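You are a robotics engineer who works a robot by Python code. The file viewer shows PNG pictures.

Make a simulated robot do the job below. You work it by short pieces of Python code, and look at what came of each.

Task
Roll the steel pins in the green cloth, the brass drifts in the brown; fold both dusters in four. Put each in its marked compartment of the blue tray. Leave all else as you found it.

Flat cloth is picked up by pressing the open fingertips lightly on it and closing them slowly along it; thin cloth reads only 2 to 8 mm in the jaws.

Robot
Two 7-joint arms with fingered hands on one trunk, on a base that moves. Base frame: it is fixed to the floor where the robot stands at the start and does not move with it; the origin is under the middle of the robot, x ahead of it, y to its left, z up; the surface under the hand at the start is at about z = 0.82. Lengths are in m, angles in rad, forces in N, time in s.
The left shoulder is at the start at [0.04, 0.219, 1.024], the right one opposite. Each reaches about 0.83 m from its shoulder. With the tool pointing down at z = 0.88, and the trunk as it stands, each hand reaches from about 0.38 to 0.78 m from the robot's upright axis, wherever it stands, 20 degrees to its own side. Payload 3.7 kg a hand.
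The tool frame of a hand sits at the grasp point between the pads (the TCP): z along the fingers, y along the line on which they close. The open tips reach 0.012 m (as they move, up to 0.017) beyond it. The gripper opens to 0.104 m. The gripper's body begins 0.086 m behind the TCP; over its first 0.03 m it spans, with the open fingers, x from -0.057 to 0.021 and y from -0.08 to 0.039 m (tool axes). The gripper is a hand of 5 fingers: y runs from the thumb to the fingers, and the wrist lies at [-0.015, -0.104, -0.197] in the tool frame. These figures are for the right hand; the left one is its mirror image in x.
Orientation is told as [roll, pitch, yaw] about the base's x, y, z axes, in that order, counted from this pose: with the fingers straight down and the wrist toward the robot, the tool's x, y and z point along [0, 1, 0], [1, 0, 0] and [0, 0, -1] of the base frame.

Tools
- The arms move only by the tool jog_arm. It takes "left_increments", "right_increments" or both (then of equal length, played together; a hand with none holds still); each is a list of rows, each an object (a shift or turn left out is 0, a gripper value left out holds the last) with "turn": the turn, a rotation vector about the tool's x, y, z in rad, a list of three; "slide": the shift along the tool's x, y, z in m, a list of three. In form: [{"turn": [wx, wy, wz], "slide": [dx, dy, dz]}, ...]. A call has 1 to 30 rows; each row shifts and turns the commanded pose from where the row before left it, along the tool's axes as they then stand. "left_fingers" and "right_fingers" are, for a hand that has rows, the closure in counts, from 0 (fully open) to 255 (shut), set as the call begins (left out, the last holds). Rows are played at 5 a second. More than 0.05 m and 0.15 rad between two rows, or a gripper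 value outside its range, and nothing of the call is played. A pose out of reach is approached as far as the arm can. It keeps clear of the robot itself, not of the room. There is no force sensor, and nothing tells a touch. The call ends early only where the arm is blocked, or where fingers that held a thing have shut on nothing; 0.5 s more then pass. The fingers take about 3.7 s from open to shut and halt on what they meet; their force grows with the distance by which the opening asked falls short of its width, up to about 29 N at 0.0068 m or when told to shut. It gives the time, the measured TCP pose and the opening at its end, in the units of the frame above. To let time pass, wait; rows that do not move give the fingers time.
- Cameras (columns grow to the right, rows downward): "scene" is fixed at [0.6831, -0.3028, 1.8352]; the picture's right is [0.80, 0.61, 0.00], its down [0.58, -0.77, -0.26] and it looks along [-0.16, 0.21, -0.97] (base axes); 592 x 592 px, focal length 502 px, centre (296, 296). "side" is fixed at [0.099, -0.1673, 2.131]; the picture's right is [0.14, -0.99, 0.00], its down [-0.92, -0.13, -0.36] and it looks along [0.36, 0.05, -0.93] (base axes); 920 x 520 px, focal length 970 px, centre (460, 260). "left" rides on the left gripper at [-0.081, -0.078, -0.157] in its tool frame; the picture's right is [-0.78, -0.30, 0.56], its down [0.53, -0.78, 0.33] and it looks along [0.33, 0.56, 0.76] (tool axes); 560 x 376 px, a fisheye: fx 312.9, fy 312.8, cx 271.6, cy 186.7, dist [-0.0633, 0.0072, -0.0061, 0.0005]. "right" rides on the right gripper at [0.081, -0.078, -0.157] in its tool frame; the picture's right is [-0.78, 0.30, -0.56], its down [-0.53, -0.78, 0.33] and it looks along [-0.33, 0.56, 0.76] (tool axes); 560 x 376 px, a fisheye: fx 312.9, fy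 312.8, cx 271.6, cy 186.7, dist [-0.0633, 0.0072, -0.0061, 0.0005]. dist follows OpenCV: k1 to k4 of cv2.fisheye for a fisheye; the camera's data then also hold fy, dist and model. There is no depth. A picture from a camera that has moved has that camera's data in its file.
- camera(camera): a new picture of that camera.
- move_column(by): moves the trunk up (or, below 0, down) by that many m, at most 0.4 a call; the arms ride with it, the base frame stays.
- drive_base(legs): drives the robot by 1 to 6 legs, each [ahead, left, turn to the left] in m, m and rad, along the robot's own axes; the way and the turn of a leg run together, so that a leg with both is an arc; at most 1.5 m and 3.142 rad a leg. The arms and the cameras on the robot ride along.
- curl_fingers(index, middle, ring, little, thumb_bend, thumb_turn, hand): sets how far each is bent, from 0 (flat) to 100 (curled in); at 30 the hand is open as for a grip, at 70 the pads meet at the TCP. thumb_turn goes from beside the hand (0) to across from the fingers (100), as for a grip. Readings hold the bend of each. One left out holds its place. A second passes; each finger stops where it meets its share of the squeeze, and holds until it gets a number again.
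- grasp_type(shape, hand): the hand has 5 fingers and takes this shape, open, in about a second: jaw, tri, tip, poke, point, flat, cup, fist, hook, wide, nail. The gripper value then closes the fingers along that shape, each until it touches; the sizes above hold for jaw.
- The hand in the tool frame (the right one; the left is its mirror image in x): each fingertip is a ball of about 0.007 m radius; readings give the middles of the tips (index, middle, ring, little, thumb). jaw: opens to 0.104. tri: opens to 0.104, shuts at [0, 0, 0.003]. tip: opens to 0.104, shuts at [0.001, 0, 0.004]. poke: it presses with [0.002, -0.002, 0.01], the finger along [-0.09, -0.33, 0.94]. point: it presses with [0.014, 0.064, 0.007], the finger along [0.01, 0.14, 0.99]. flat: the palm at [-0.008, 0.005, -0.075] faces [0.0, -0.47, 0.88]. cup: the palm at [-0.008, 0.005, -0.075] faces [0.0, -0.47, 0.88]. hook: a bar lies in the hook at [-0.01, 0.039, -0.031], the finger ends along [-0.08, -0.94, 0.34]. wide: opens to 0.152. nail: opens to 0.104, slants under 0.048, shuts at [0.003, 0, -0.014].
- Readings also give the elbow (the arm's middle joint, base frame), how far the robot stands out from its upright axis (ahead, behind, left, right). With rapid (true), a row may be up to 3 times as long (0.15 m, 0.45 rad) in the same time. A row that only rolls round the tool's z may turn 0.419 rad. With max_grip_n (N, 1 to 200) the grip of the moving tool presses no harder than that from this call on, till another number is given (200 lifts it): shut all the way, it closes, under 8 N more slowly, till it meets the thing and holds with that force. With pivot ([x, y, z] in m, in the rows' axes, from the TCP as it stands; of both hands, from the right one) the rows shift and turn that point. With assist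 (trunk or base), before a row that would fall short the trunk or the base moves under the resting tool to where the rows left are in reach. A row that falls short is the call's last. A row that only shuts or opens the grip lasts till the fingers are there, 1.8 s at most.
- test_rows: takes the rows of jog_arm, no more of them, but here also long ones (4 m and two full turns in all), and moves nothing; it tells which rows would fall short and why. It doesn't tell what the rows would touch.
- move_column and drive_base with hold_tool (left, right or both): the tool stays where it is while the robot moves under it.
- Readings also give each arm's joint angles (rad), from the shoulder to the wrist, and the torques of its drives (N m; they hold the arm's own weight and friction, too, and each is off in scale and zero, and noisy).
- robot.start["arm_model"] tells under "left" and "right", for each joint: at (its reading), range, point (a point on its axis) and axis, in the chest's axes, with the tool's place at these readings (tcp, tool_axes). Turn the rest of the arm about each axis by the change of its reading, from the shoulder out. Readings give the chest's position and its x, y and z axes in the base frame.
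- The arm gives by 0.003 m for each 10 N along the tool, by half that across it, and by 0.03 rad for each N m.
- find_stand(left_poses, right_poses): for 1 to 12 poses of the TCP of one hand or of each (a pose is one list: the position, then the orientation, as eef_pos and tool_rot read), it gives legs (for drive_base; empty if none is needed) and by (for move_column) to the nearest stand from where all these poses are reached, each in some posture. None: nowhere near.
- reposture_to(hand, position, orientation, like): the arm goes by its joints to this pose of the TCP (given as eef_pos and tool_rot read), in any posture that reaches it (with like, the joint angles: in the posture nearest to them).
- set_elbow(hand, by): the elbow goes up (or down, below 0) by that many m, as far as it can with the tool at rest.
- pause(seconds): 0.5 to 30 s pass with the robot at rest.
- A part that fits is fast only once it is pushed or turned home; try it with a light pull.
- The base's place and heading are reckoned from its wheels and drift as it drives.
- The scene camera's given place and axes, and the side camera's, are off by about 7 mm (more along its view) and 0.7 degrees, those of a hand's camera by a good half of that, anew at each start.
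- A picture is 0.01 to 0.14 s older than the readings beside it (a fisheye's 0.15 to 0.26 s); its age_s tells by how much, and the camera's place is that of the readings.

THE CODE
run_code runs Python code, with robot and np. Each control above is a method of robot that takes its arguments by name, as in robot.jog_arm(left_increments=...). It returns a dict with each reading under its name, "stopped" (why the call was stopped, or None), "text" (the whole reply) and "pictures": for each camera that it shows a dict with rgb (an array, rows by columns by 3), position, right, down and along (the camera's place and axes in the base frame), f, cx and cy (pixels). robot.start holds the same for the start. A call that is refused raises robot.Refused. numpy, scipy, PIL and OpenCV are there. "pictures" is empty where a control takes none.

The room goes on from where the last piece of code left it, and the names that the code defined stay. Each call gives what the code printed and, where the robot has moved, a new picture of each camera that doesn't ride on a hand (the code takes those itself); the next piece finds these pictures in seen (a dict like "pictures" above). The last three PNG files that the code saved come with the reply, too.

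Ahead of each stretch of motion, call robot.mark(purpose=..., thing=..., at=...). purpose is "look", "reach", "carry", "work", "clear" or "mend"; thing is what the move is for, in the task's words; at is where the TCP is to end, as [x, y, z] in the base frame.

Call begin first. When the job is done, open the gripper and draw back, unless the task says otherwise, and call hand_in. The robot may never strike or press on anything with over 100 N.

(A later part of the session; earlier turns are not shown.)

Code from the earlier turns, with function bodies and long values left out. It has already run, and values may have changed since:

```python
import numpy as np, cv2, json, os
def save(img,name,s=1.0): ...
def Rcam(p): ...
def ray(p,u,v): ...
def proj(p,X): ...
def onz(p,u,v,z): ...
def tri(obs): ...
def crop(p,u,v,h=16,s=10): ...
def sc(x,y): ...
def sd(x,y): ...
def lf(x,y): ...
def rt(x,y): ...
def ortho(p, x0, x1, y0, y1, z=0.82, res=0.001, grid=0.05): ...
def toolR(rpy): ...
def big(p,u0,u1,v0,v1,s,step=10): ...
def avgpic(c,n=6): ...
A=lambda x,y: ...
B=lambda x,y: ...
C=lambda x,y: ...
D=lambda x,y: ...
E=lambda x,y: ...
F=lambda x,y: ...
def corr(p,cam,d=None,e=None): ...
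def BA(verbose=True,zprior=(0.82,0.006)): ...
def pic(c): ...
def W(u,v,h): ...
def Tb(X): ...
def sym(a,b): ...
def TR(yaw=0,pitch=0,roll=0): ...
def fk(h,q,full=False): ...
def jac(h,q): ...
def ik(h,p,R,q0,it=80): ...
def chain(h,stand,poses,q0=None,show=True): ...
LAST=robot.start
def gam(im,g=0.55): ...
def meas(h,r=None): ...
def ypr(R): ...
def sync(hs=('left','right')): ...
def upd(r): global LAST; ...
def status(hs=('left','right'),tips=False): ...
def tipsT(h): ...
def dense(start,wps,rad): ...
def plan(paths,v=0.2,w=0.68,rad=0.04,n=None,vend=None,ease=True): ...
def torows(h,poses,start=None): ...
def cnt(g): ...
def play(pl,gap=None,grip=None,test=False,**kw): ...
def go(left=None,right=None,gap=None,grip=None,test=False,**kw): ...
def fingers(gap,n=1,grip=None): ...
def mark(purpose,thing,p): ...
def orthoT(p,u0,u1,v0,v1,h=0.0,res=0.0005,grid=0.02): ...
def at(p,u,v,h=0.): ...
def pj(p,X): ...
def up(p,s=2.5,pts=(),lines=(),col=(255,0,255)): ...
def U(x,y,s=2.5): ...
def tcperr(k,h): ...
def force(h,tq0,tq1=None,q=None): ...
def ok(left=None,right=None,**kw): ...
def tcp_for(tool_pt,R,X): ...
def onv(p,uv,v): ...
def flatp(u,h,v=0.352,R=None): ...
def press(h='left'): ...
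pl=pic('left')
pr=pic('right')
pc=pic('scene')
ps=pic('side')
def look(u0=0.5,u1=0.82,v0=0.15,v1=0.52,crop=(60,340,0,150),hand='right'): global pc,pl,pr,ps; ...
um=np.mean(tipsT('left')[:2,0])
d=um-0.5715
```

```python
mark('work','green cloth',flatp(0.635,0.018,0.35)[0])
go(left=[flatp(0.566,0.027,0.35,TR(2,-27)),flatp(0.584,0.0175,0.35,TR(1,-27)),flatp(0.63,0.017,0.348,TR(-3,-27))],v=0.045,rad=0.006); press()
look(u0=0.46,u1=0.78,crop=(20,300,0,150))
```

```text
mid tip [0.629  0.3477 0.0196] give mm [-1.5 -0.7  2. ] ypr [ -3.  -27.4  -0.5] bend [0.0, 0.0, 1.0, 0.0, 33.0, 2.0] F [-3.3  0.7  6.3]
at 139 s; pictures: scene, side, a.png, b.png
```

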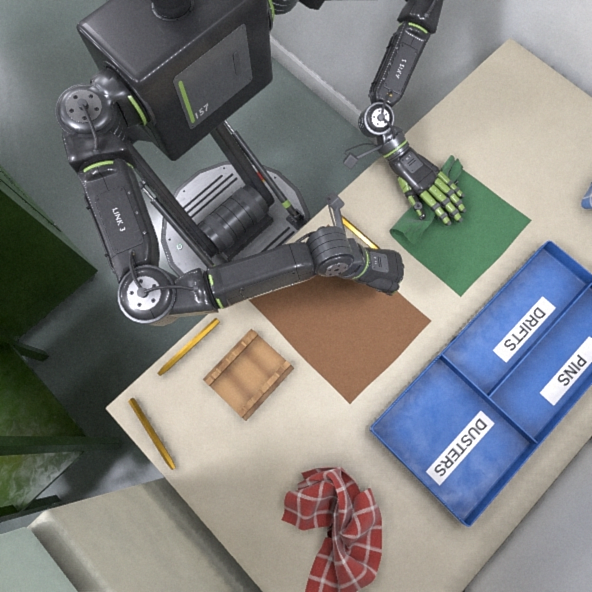

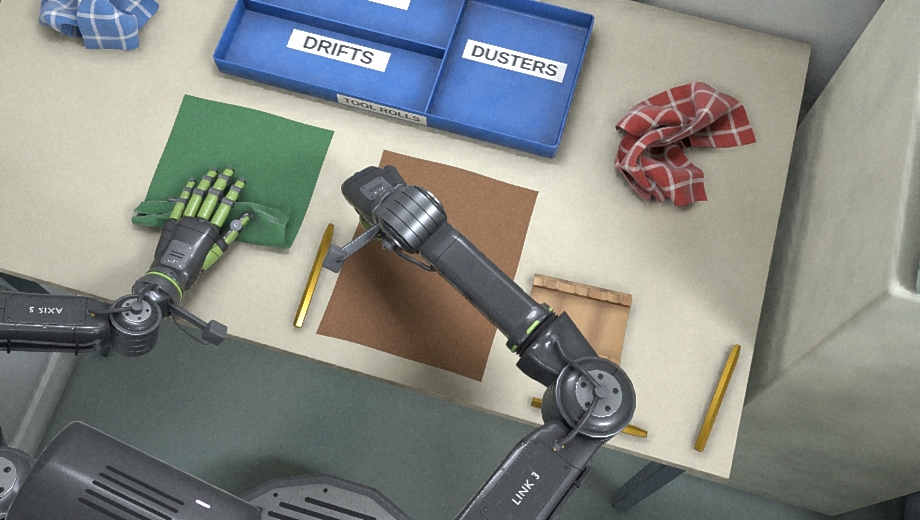

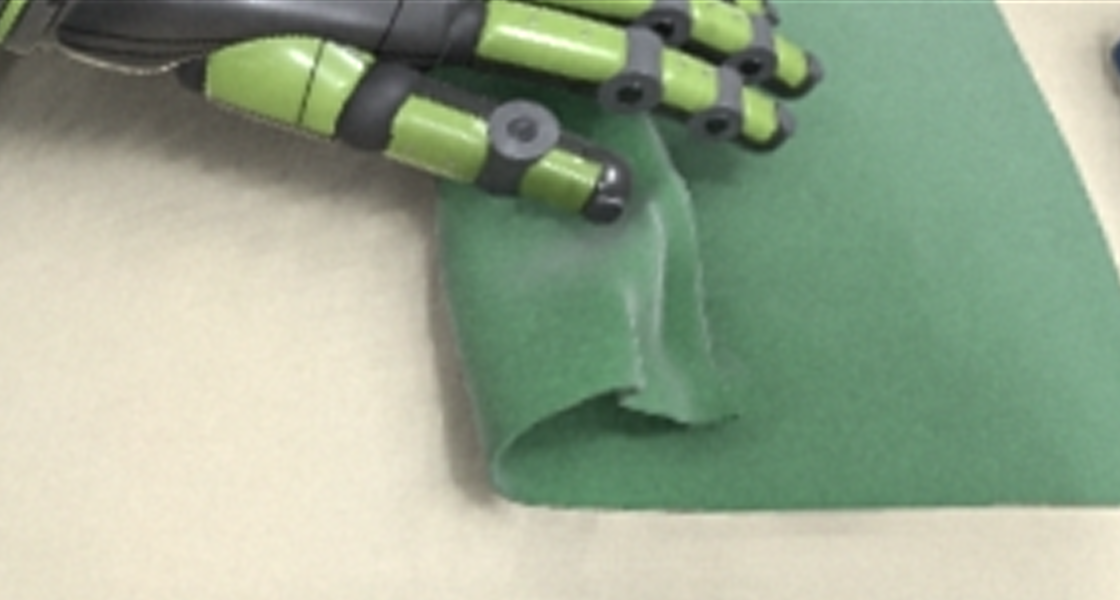

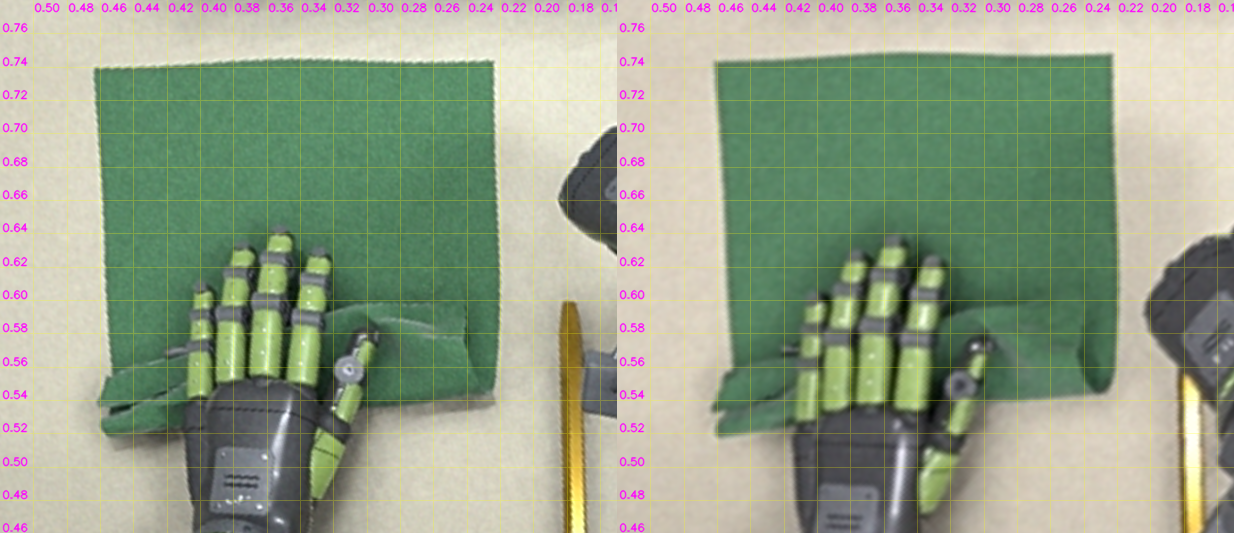

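```python
go(left=[flatp(0.645,0.0175,0.347,TR(-5,-27,-1.5))],v=0.04); press()
mark('reach','green cloth',(0.55,0.34,0.06))
go(left=[flatp(0.645,0.05,0.347,TR(-4,-25)),((0.565,0.335,0.06),TR(2,-3))],v=0.12,rad=0.02)
upd(robot.grasp_type(shape='jaw',hand='left'))
look(u0=0.46,u1=0.78,crop=(20,300,0,150))
save(up(pl,2),'c.png')
```

```text
mid tip [0.6436 0.3465 0.0195] give mm [-1.8 -0.9  1.4] ypr [ -5.  -27.3  -1.9] bend [0.0, 0.0, 1.0, 0.0, 70.0, 0.0] F [-3.9  0.3  4.1]
at 142 s; pictures: scene, side, a.png, b.png, c.png
```

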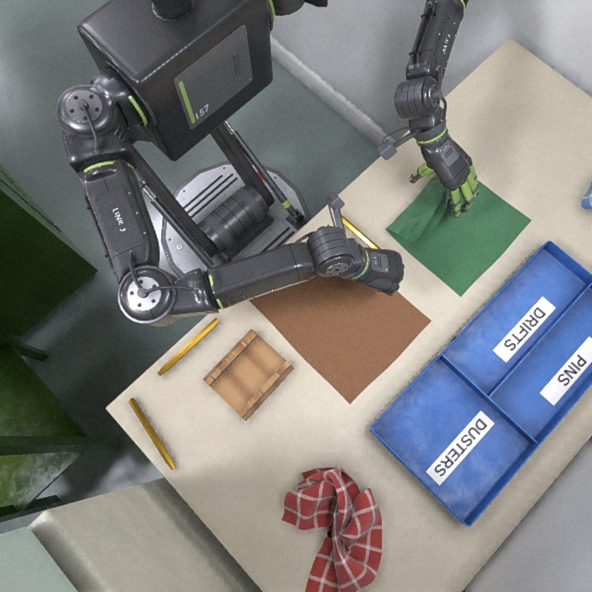

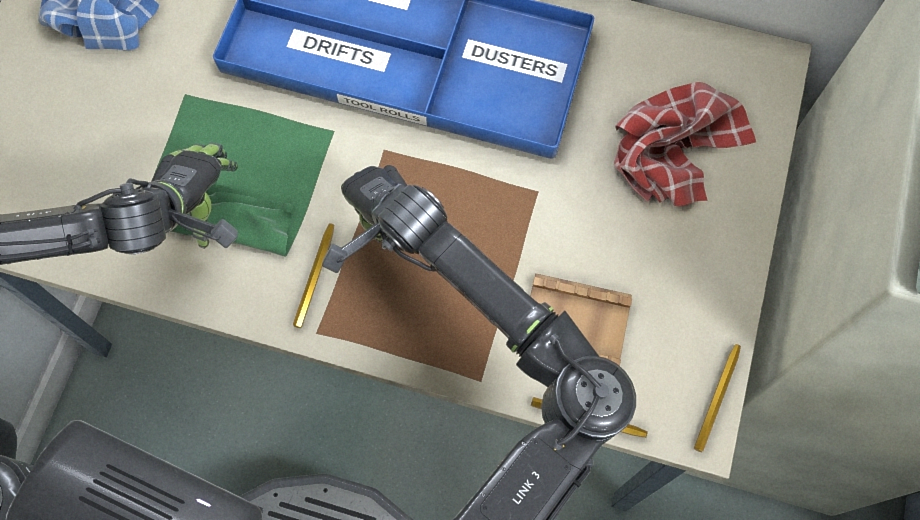

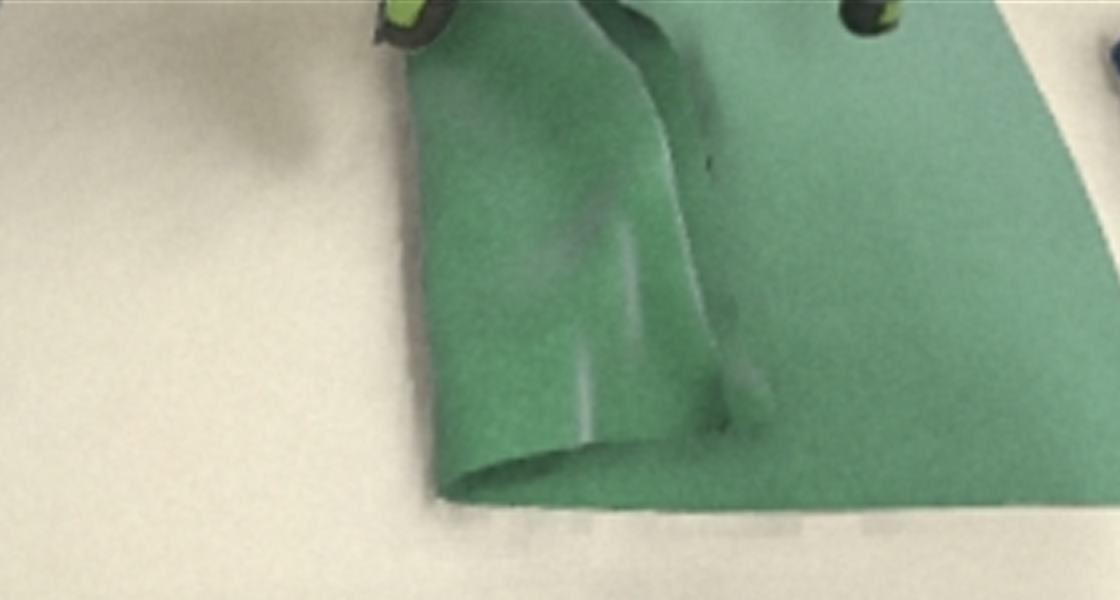

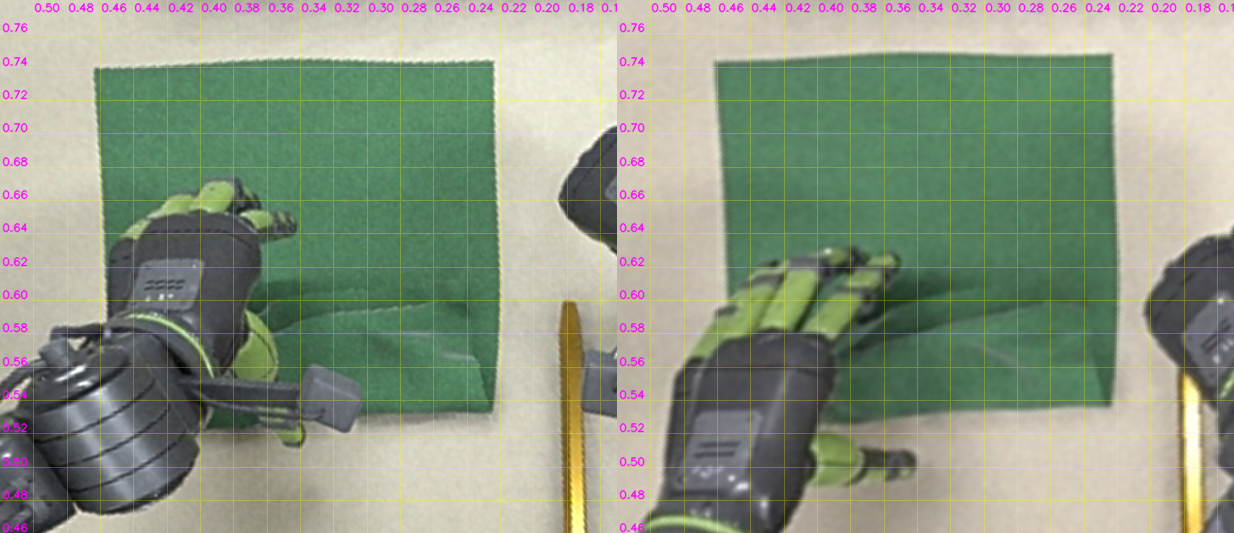

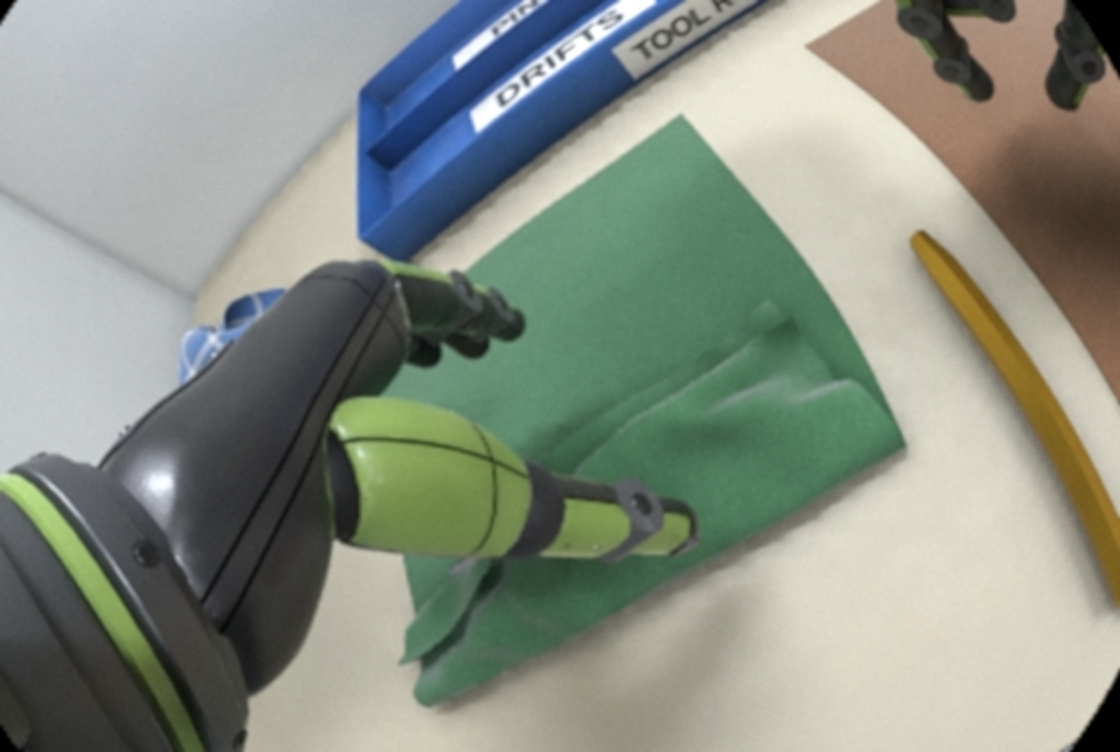

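```python
def enh(im,lo=1,hi=99,mask=None):
    g=im.astype(float).mean(2); m=mask if mask is not None else np.ones_like(g,bool)
    a,b=np.percentile(g[m],[lo,hi]); return np.clip((im.astype(float)-a*0.85)/(b*1.1-a*0.85)*255,0,255).astype(np.uint8)
def picn(c,n=4):
    p=avgpic(c,n); q=corr(p,c); q['raw']=p; return q
def gm(im): 
    im=im.astype(int); return (im[...,1]>im[...,0]+15)&(im[...,1]>im[...,2]+8)&(im[...,0]<im[...,2]+15)
ims=[]
for c in ['left','right','side','scene']:
    o=orthoT(picn(c,3),0.50,0.65,0.2,0.48,h=0.009,res=0.0004,grid=0)
    g=o[...,1].astype(float); a,b=np.percentile(g[gm(o)],[1,99]); g=np.clip((g-a)/(b-a)*230+10,0,255).astype(np.uint8); g=cv2.cvtColor(g,cv2.COLOR_GRAY2RGB)
    for u in np.arange(0.52,0.65,0.02): r=int((0.65-u)/0.0004); cv2.line(g,(0,r),(12,r),(255,0,0),1); cv2.putText(g,'%.2f'%u,(14,r+4),0,0.4,(255,0,0),1)
    for v in np.arange(0.22,0.48,0.02): r=int((0.48-v)/0.0004); cv2.line(g,(r,0),(r,10),(255,0,0),1); cv2.putText(g,'%.2f'%v,(r-14,22),0,0.4,(255,0,0),1)
    ims.append(g)
save(np.vstack([np.hstack(ims[:2]),np.hstack(ims[2:])]),'a.png')
```

```text
at 145 s; pictures: a.png
```

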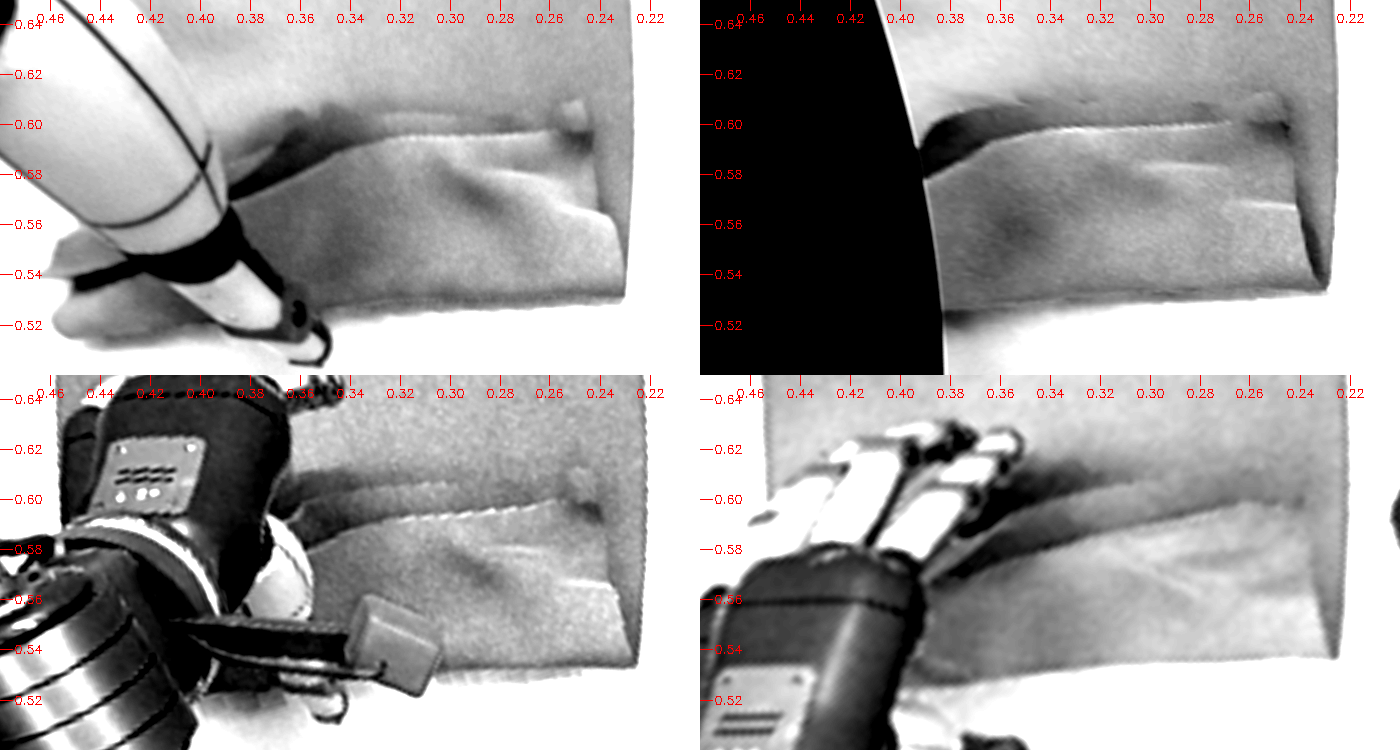

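```python
upd(robot.camera(camera='left')); print(LAST['left_fingertips'],LAST['left_bend'])
FT=np.mean(np.array(LAST['left_fingertips'][:2]),0)
def fp(u,v,h,R): return (tcp_for(FT,R,(u,v,h)),R)
mark('work','green cloth',fp(0.55,0.33,0.0105,TR(2,1))[0])
go(left=[fp(0.601,0.326,0.035,TR(9,1)),fp(0.601,0.326,0.0112,TR(9,1))],v=0.07,rad=0.01,vend=0.02)
status(['left'],tips=True)
look(u0=0.46,u1=0.78,crop=(20,300,0,150)); a=big(pr,20,300,0,150,4,0)
go(left=[fp(0.566,0.328,0.0112,TR(3,1))],v=0.03)
status(['left'],tips=True)
look(u0=0.46,u1=0.78,crop=(20,300,0,150)); save(np.vstack([a,big(pr,20,300,0,150,4,0)]),'a.png')
save(up(pl,2),'c.png')
```

```text
Traceback (most recent call last):
  File "code55", line 2, in <module>
    upd(robot.camera(camera='left')); print(LAST['left_fingertips'],LAST['left_bend'])
                                            ~~~~^^^^^^^^^^^^^^^^^^^
KeyError: 'left_fingertips'
at 147 s; pictures: none, as the robot has not moved
```

```python
upd(robot.pause(seconds=0.5)); print(LAST['left_fingertips'],LAST['left_bend'])
FT=np.mean(np.array(LAST['left_fingertips'][:2]),0)
def fp(u,v,h,R): return (tcp_for(FT,R,(u,v,h)),R)
mark('work','green cloth',fp(0.55,0.33,0.0105,TR(2,1))[0])
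go(left=[fp(0.601,0.326,0.035,TR(9,1)),fp(0.601,0.326,0.0112,TR(9,1))],v=0.07,rad=0.01,vend=0.02)
status(['left'],tips=True)
look(u0=0.46,u1=0.78,crop=(20,300,0,150)); a=big(pr,20,300,0,150,4,0)
go(left=[fp(0.566,0.328,0.0112,TR(3,1))],v=0.03)
status(['left'],tips=True)
look(u0=0.46,u1=0.78,crop=(20,300,0,150)); save(np.vstack([a,big(pr,20,300,0,150,4,0)]),'a.png')
save(up(pl,2),'c.png')
```

```text
[[-0.0058, 0.0588, 0.003], [0.0105, 0.0594, 0.0046], [0.0278, 0.06, -0.0001], [0.0425, 0.0561, -0.0194], [0.0, -0.0589, 0.0016]] [31.0, 30.0, 30.0, 31.0, 34.0, 97.0]
t 151.0 base [0.065 0.122] head 0.0 chest z 1.095
  left [0.5409 0.3138 0.0139] [ 9.   1.  -0.2] meas-cmd mm [-2.2 -0.6 -2.1] gap 0.096 bend [31.0, 30.0, 30.0, 31.0, 34.0, 97.0] 
      elbow [0.32 0.58 0.26] q [1.531, 0.89, -1.737, 2.087, 0.812, -1.319, 1.503] tq [17.01, -0.35, 7.02, 3.47, -0.98, 0.32, -0.09]
      tips [[0.5998, 0.3173, 0.0099], [0.5978, 0.3334, 0.0082], [0.5958, 0.3506, 0.0128], [0.59, 0.3647, 0.0321], [0.4827, 0.3046, 0.0134]]
t 153.8 base [0.065 0.122] head 0.0 chest z 1.095
  left [0.5049 0.3227 0.0142] [3.  0.8 0.1] meas-cmd mm [-2.3  0.1 -1.8] gap 0.096 bend [30.0, 30.0, 30.0, 31.0, 34.0, 97.0] 
      elbow [0.29 0.6  0.26] q [1.522, 0.998, -1.745, 2.227, 0.778, -1.285, 1.438] tq [14.34, -1.53, 6.83, 3.41, -0.91, 0.14, -0.09]
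      tips [[0.5639, 0.3199, 0.0104], [0.5636, 0.3362, 0.0088], [0.5634, 0.3535, 0.0135], [0.559, 0.368, 0.0329], [0.446, 0.3197, 0.0134]]
at 154 s; pictures: scene, side, b.png, a.png, c.png
```

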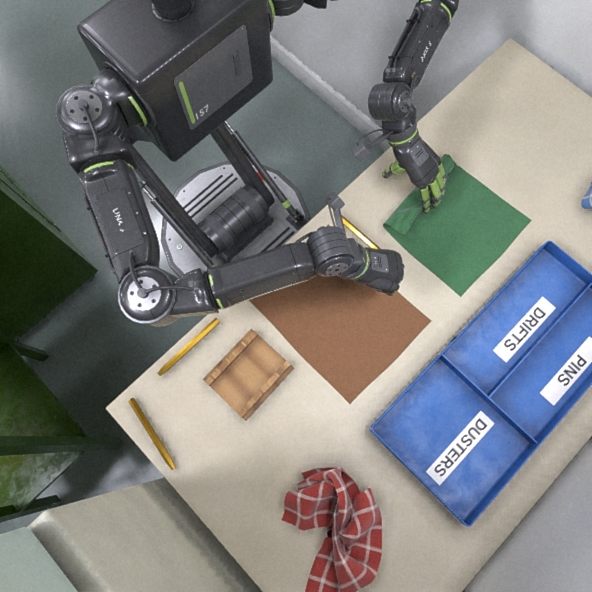

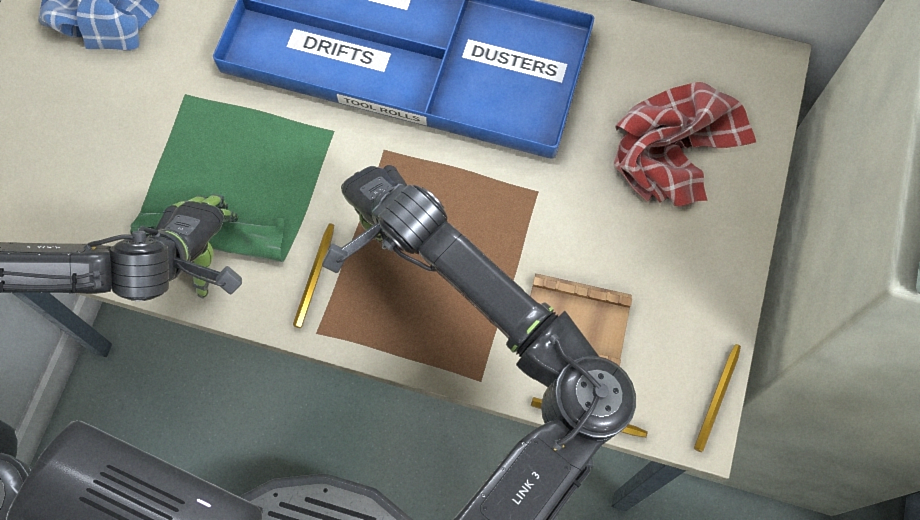

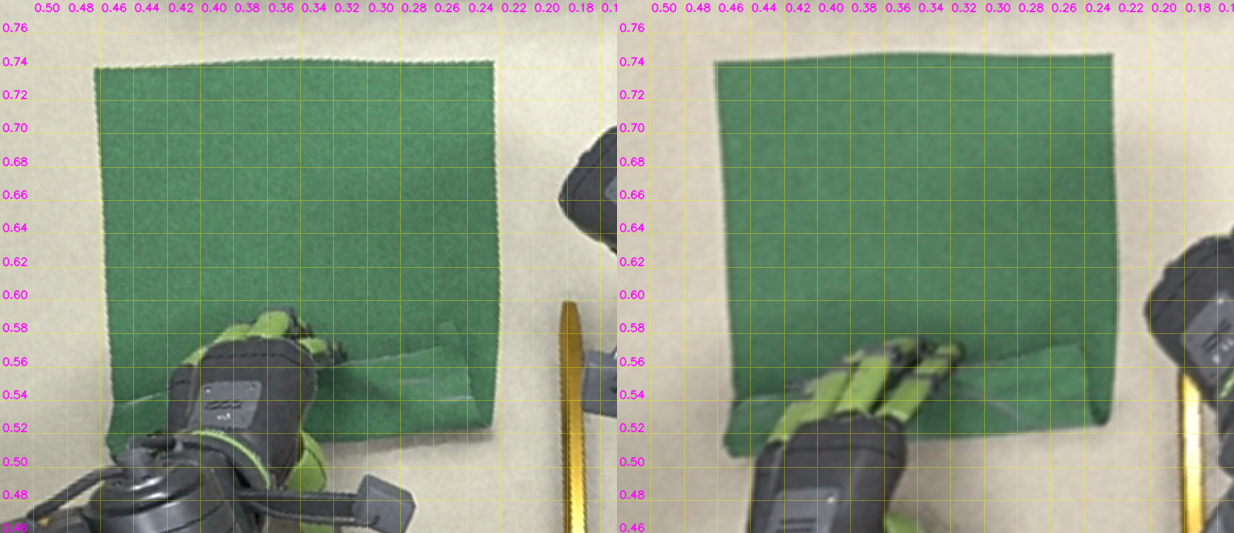

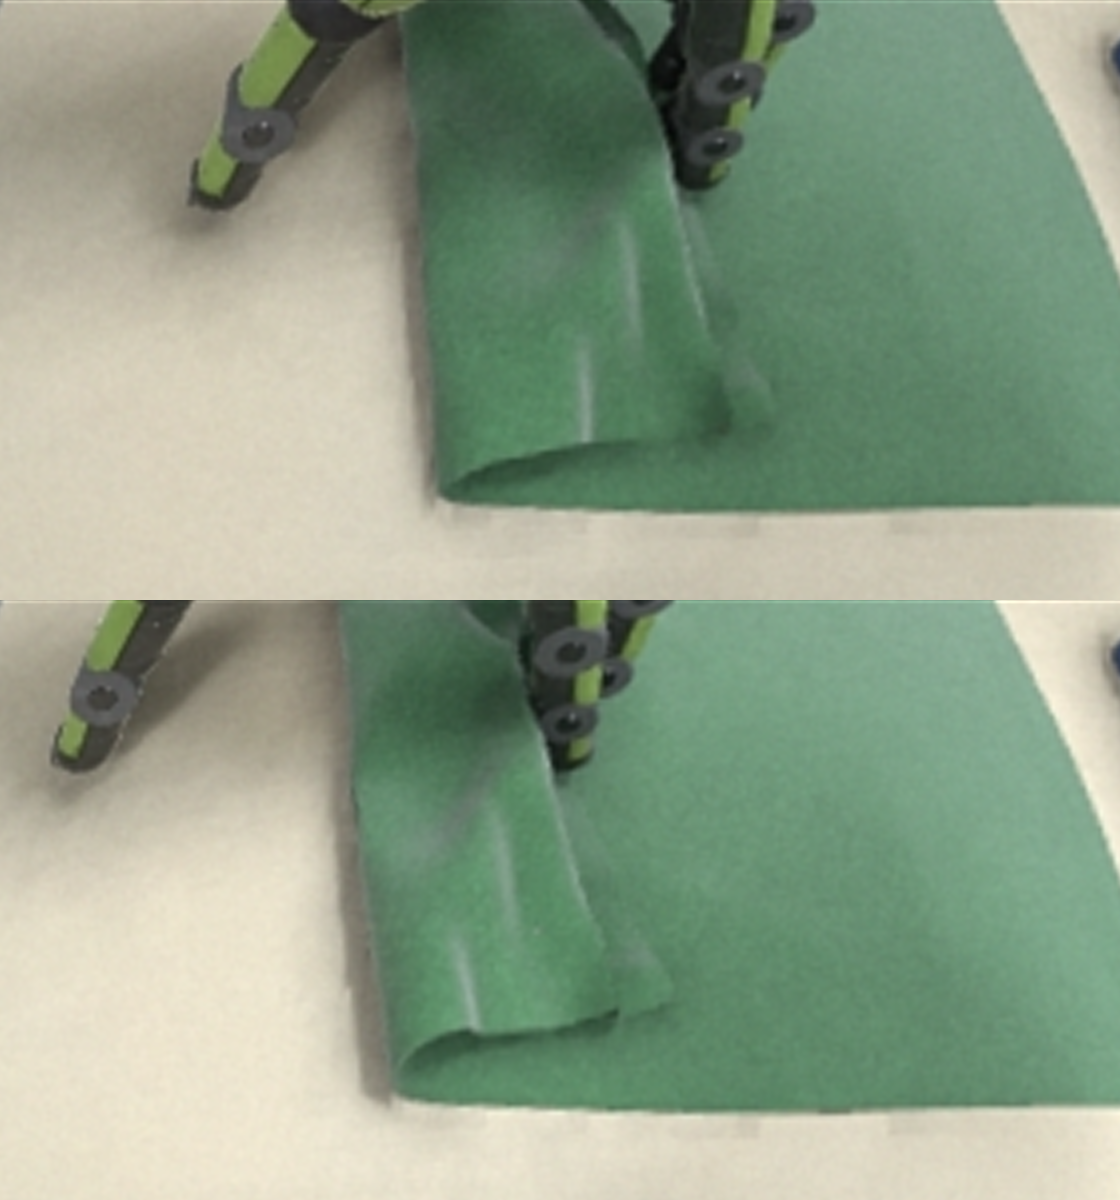

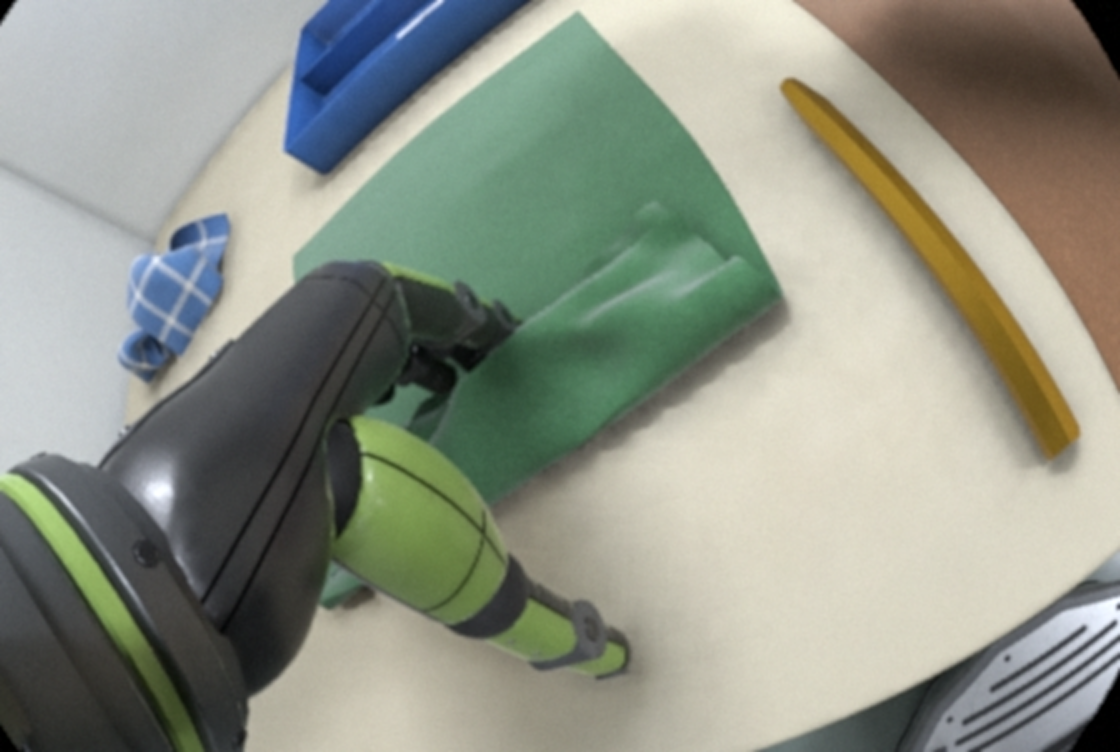

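```python
go(left=[fp(0.537,0.329,0.0112,TR(-3,1))],v=0.03)
status(['left'],tips=True)
look(u0=0.44,u1=0.78,crop=(20,300,0,150))
save(up(pl,2),'c.png')
```

```text
t 157.7 base [0.065 0.122] head 0.0 chest z 1.097
  left [0.4764 0.3299 0.0146] [-2.8  0.6 -0.2] meas-cmd mm [-1.5  0.1 -1.4] gap 0.0984 bend [29.0, 30.0, 30.0, 31.0, 34.0, 97.0] 
      elbow [0.26 0.62 0.27] q [1.529, 1.101, -1.782, 2.328, 0.752, -1.213, 1.367] tq [12.24, -1.38, 5.89, 2.93, -0.62, 0.15, -0.1]
      tips [[0.5351, 0.3212, 0.0123], [0.5362, 0.3374, 0.0094], [0.5377, 0.3547, 0.014], [0.5347, 0.3696, 0.0333], [0.4176, 0.3328, 0.0136]]
at 158 s; pictures: scene, side, a.png, b.png, c.png
```

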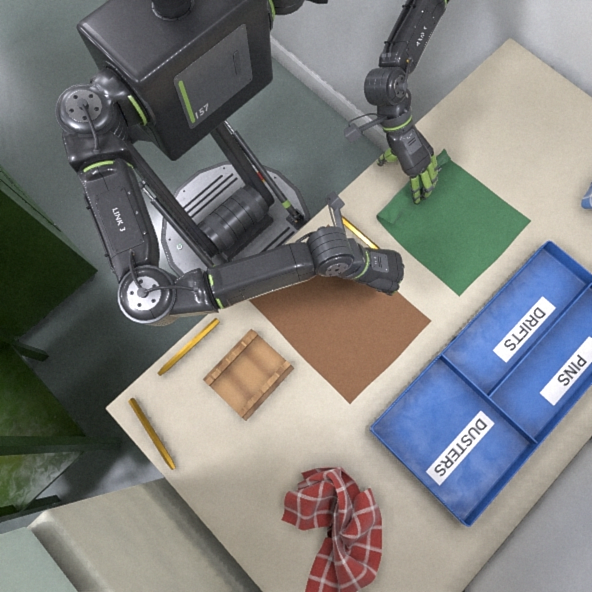

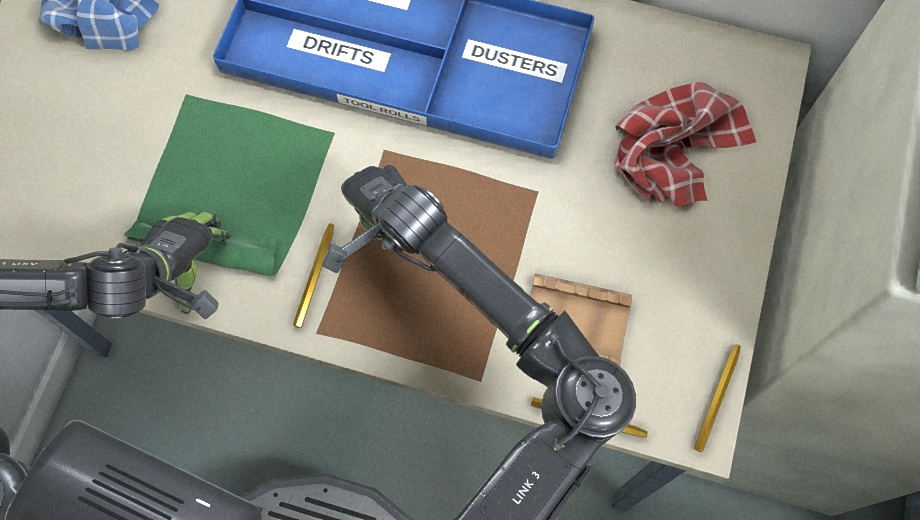

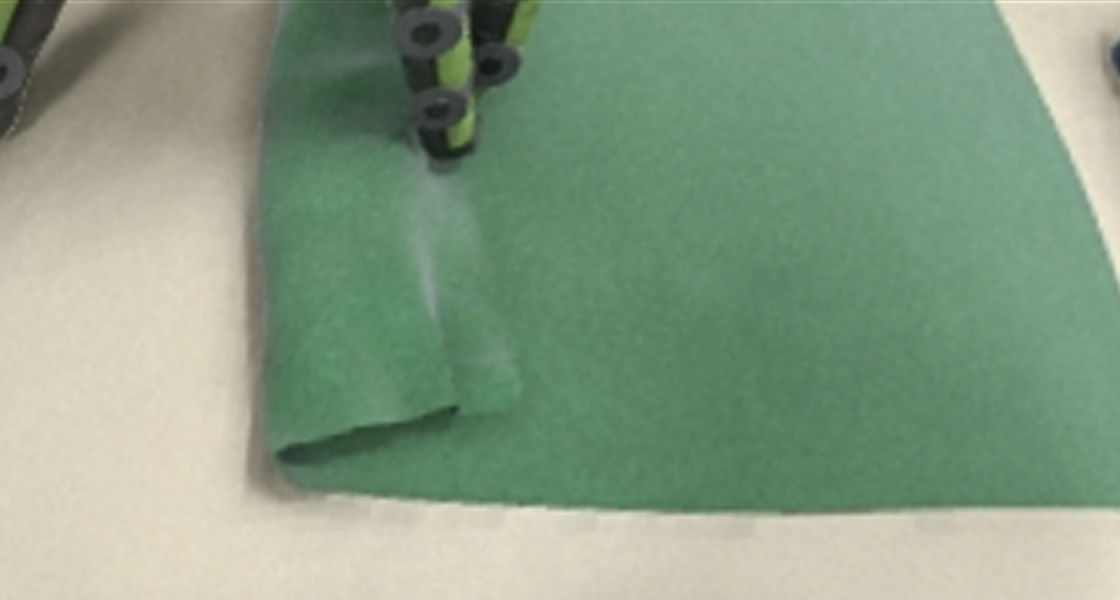

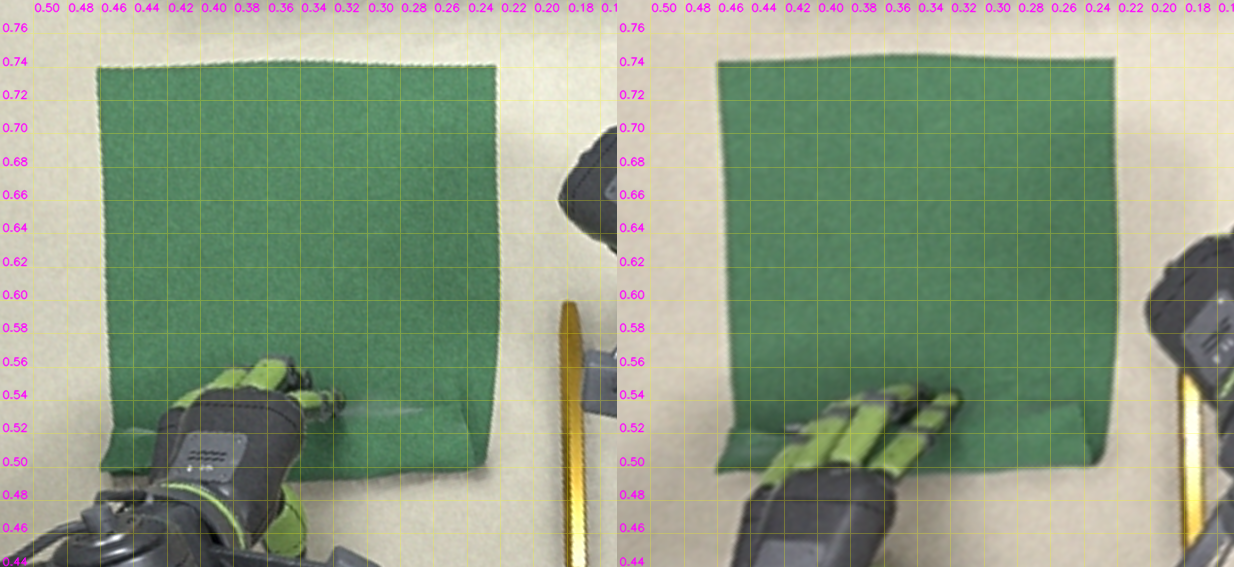

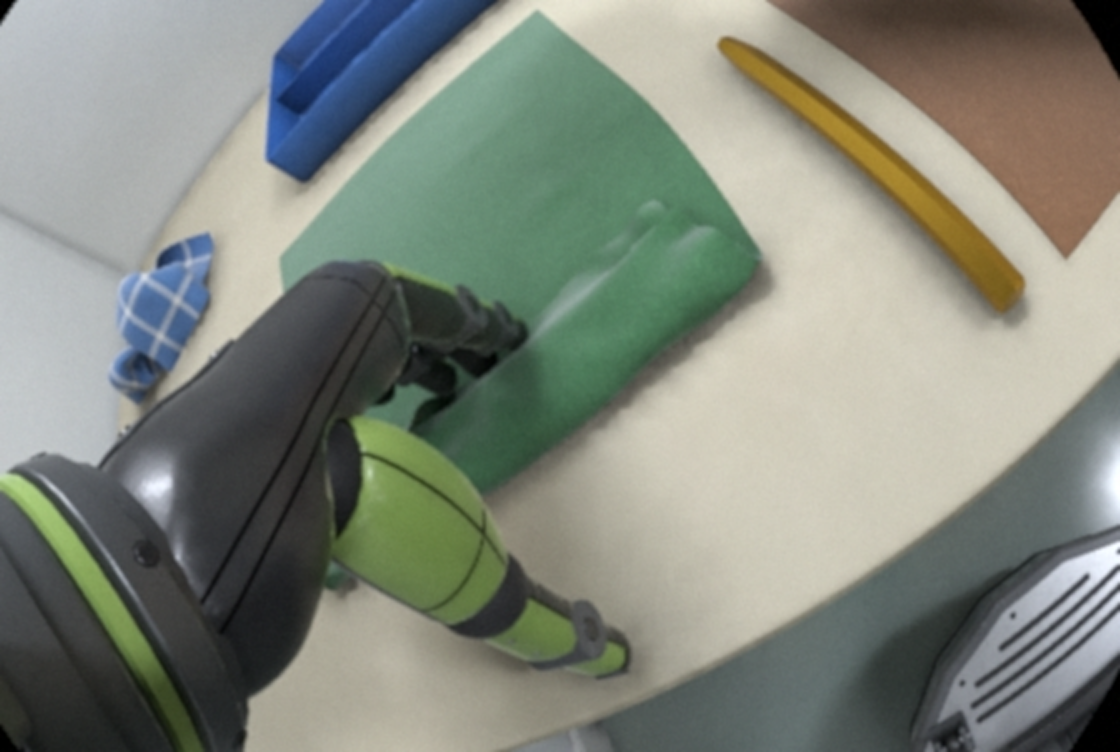

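```python
mark('reach','green cloth',flatp(0.545,0.04,0.35)[0])
go(left=[fp(0.542,0.329,0.03,TR(-3,1)),((0.485,0.34,0.06),TR(-2,-10))],v=0.1,rad=0.01)
upd(robot.grasp_type(shape='flat',hand='left'))
Rf=TR(0,-27,-1.5)
go(left=[flatp(0.543,0.035,0.35,Rf)],v=0.1)
tq0=LAST['left_joint torques']; press()
mark('work','green cloth',flatp(0.62,0.019,0.35)[0])
go(left=[flatp(0.545,0.0175,0.35,Rf),flatp(0.615,0.018,0.349,TR(-2,-27,-1.5))],v=0.045,rad=0.004); press()
look(u0=0.46,u1=0.78,crop=(20,300,0,150))
```

```text
mid tip [0.5412 0.3504 0.0326] give mm [-2.1  0.1 -1.9] ypr [ -0.  -27.2  -1.7] bend [1.0, 0.0, 0.0, 3.0, 32.0, 0.0] F [-0. -0. -0.]
mid tip [0.6137 0.3492 0.0177] give mm [-1.5 -0.2  0.2] ypr [ -1.7 -27.2  -1.8] bend [0.0, 0.0, 0.0, 1.0, 70.0, 0.0] F [-3.8 -0.1  1. ]
at 164 s; pictures: scene, side, a.png, b.png
```

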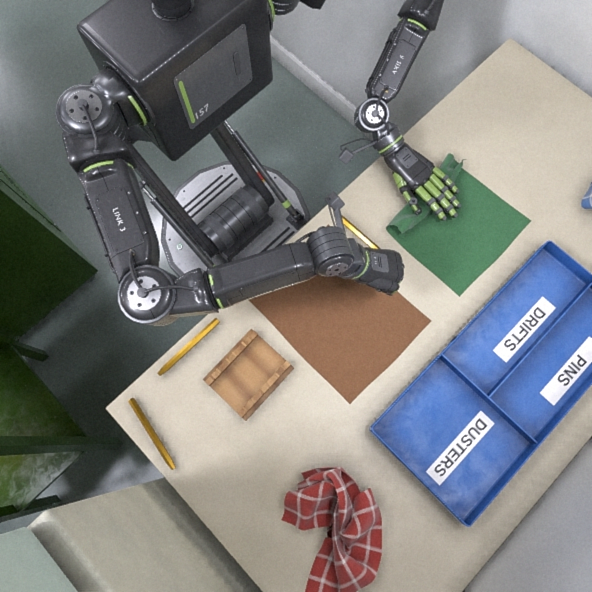

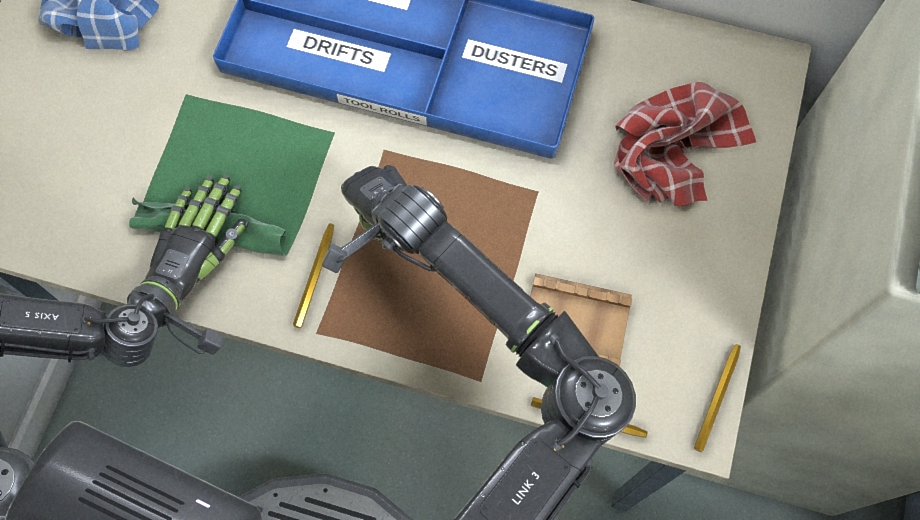

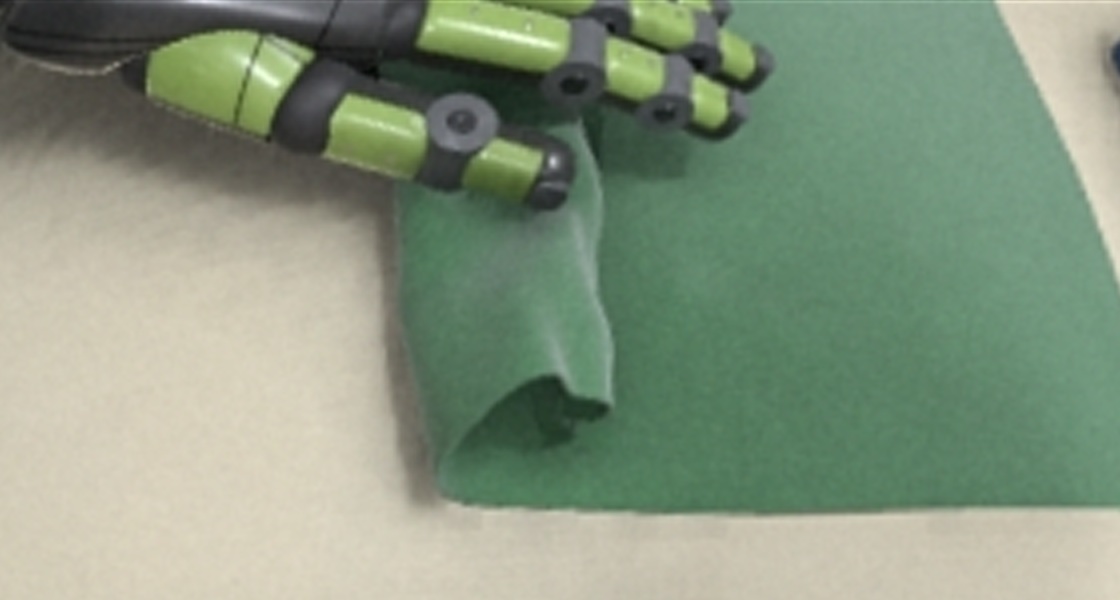

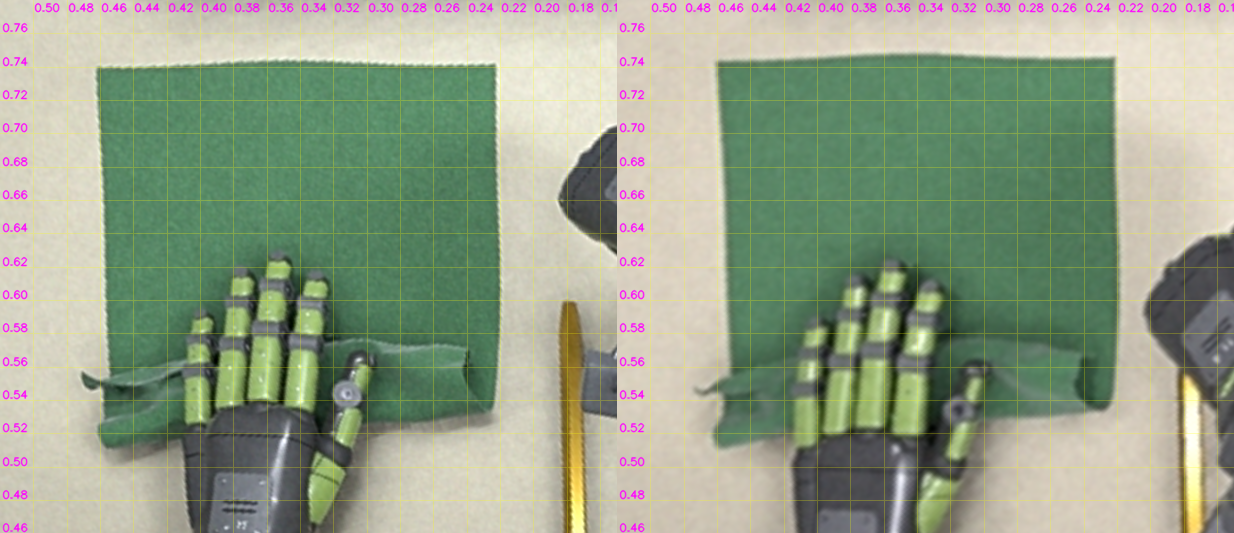

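```python
mark('work','green cloth',flatp(0.65,0.02,0.372)[0])
go(left=[flatp(0.614,0.04,0.35,TR(-2,-27,-1.5)),flatp(0.562,0.04,0.382,TR(4,-28,-1.5)),flatp(0.564,0.017,0.382,TR(4,-28,-1.5))],v=0.1,rad=0.012,vend=0.03); press()
look(u0=0.46,u1=0.78,crop=(20,300,0,150)); b=np.hstack([orthoT(p,0.48,0.66,0.15,0.52,h=0.01,res=0.0006) for p in (ps,pc)])
go(left=[flatp(0.644,0.018,0.372,TR(-5,-28,-1.5))],v=0.045); press()
look(u0=0.46,u1=0.78,crop=(20,300,0,150))
save(np.vstack([b,np.hstack([orthoT(p,0.48,0.78,0.15,0.52,h=0.01,res=0.0006) for p in (ps,pc)])]),'b.png')
```

```text
mid tip [0.5618 0.3828 0.0165] give mm [-2.4  0.4 -0.1] ypr [  4.  -28.3  -1.6] bend [0.0, 0.0, 0.0, 1.0, 32.0, 0.0] F [ 0.9 -1.3  1.4]
mid tip [0.6425 0.3728 0.0194] give mm [-1.8  0.4  1.8] ypr [ -4.8 -28.3  -2. ] bend [0.0, 0.0, 0.0, 1.0, 70.0, 0.0] F [-5.9  0.7  5.3]
at 169 s; pictures: scene, side, a.png, b.png
```

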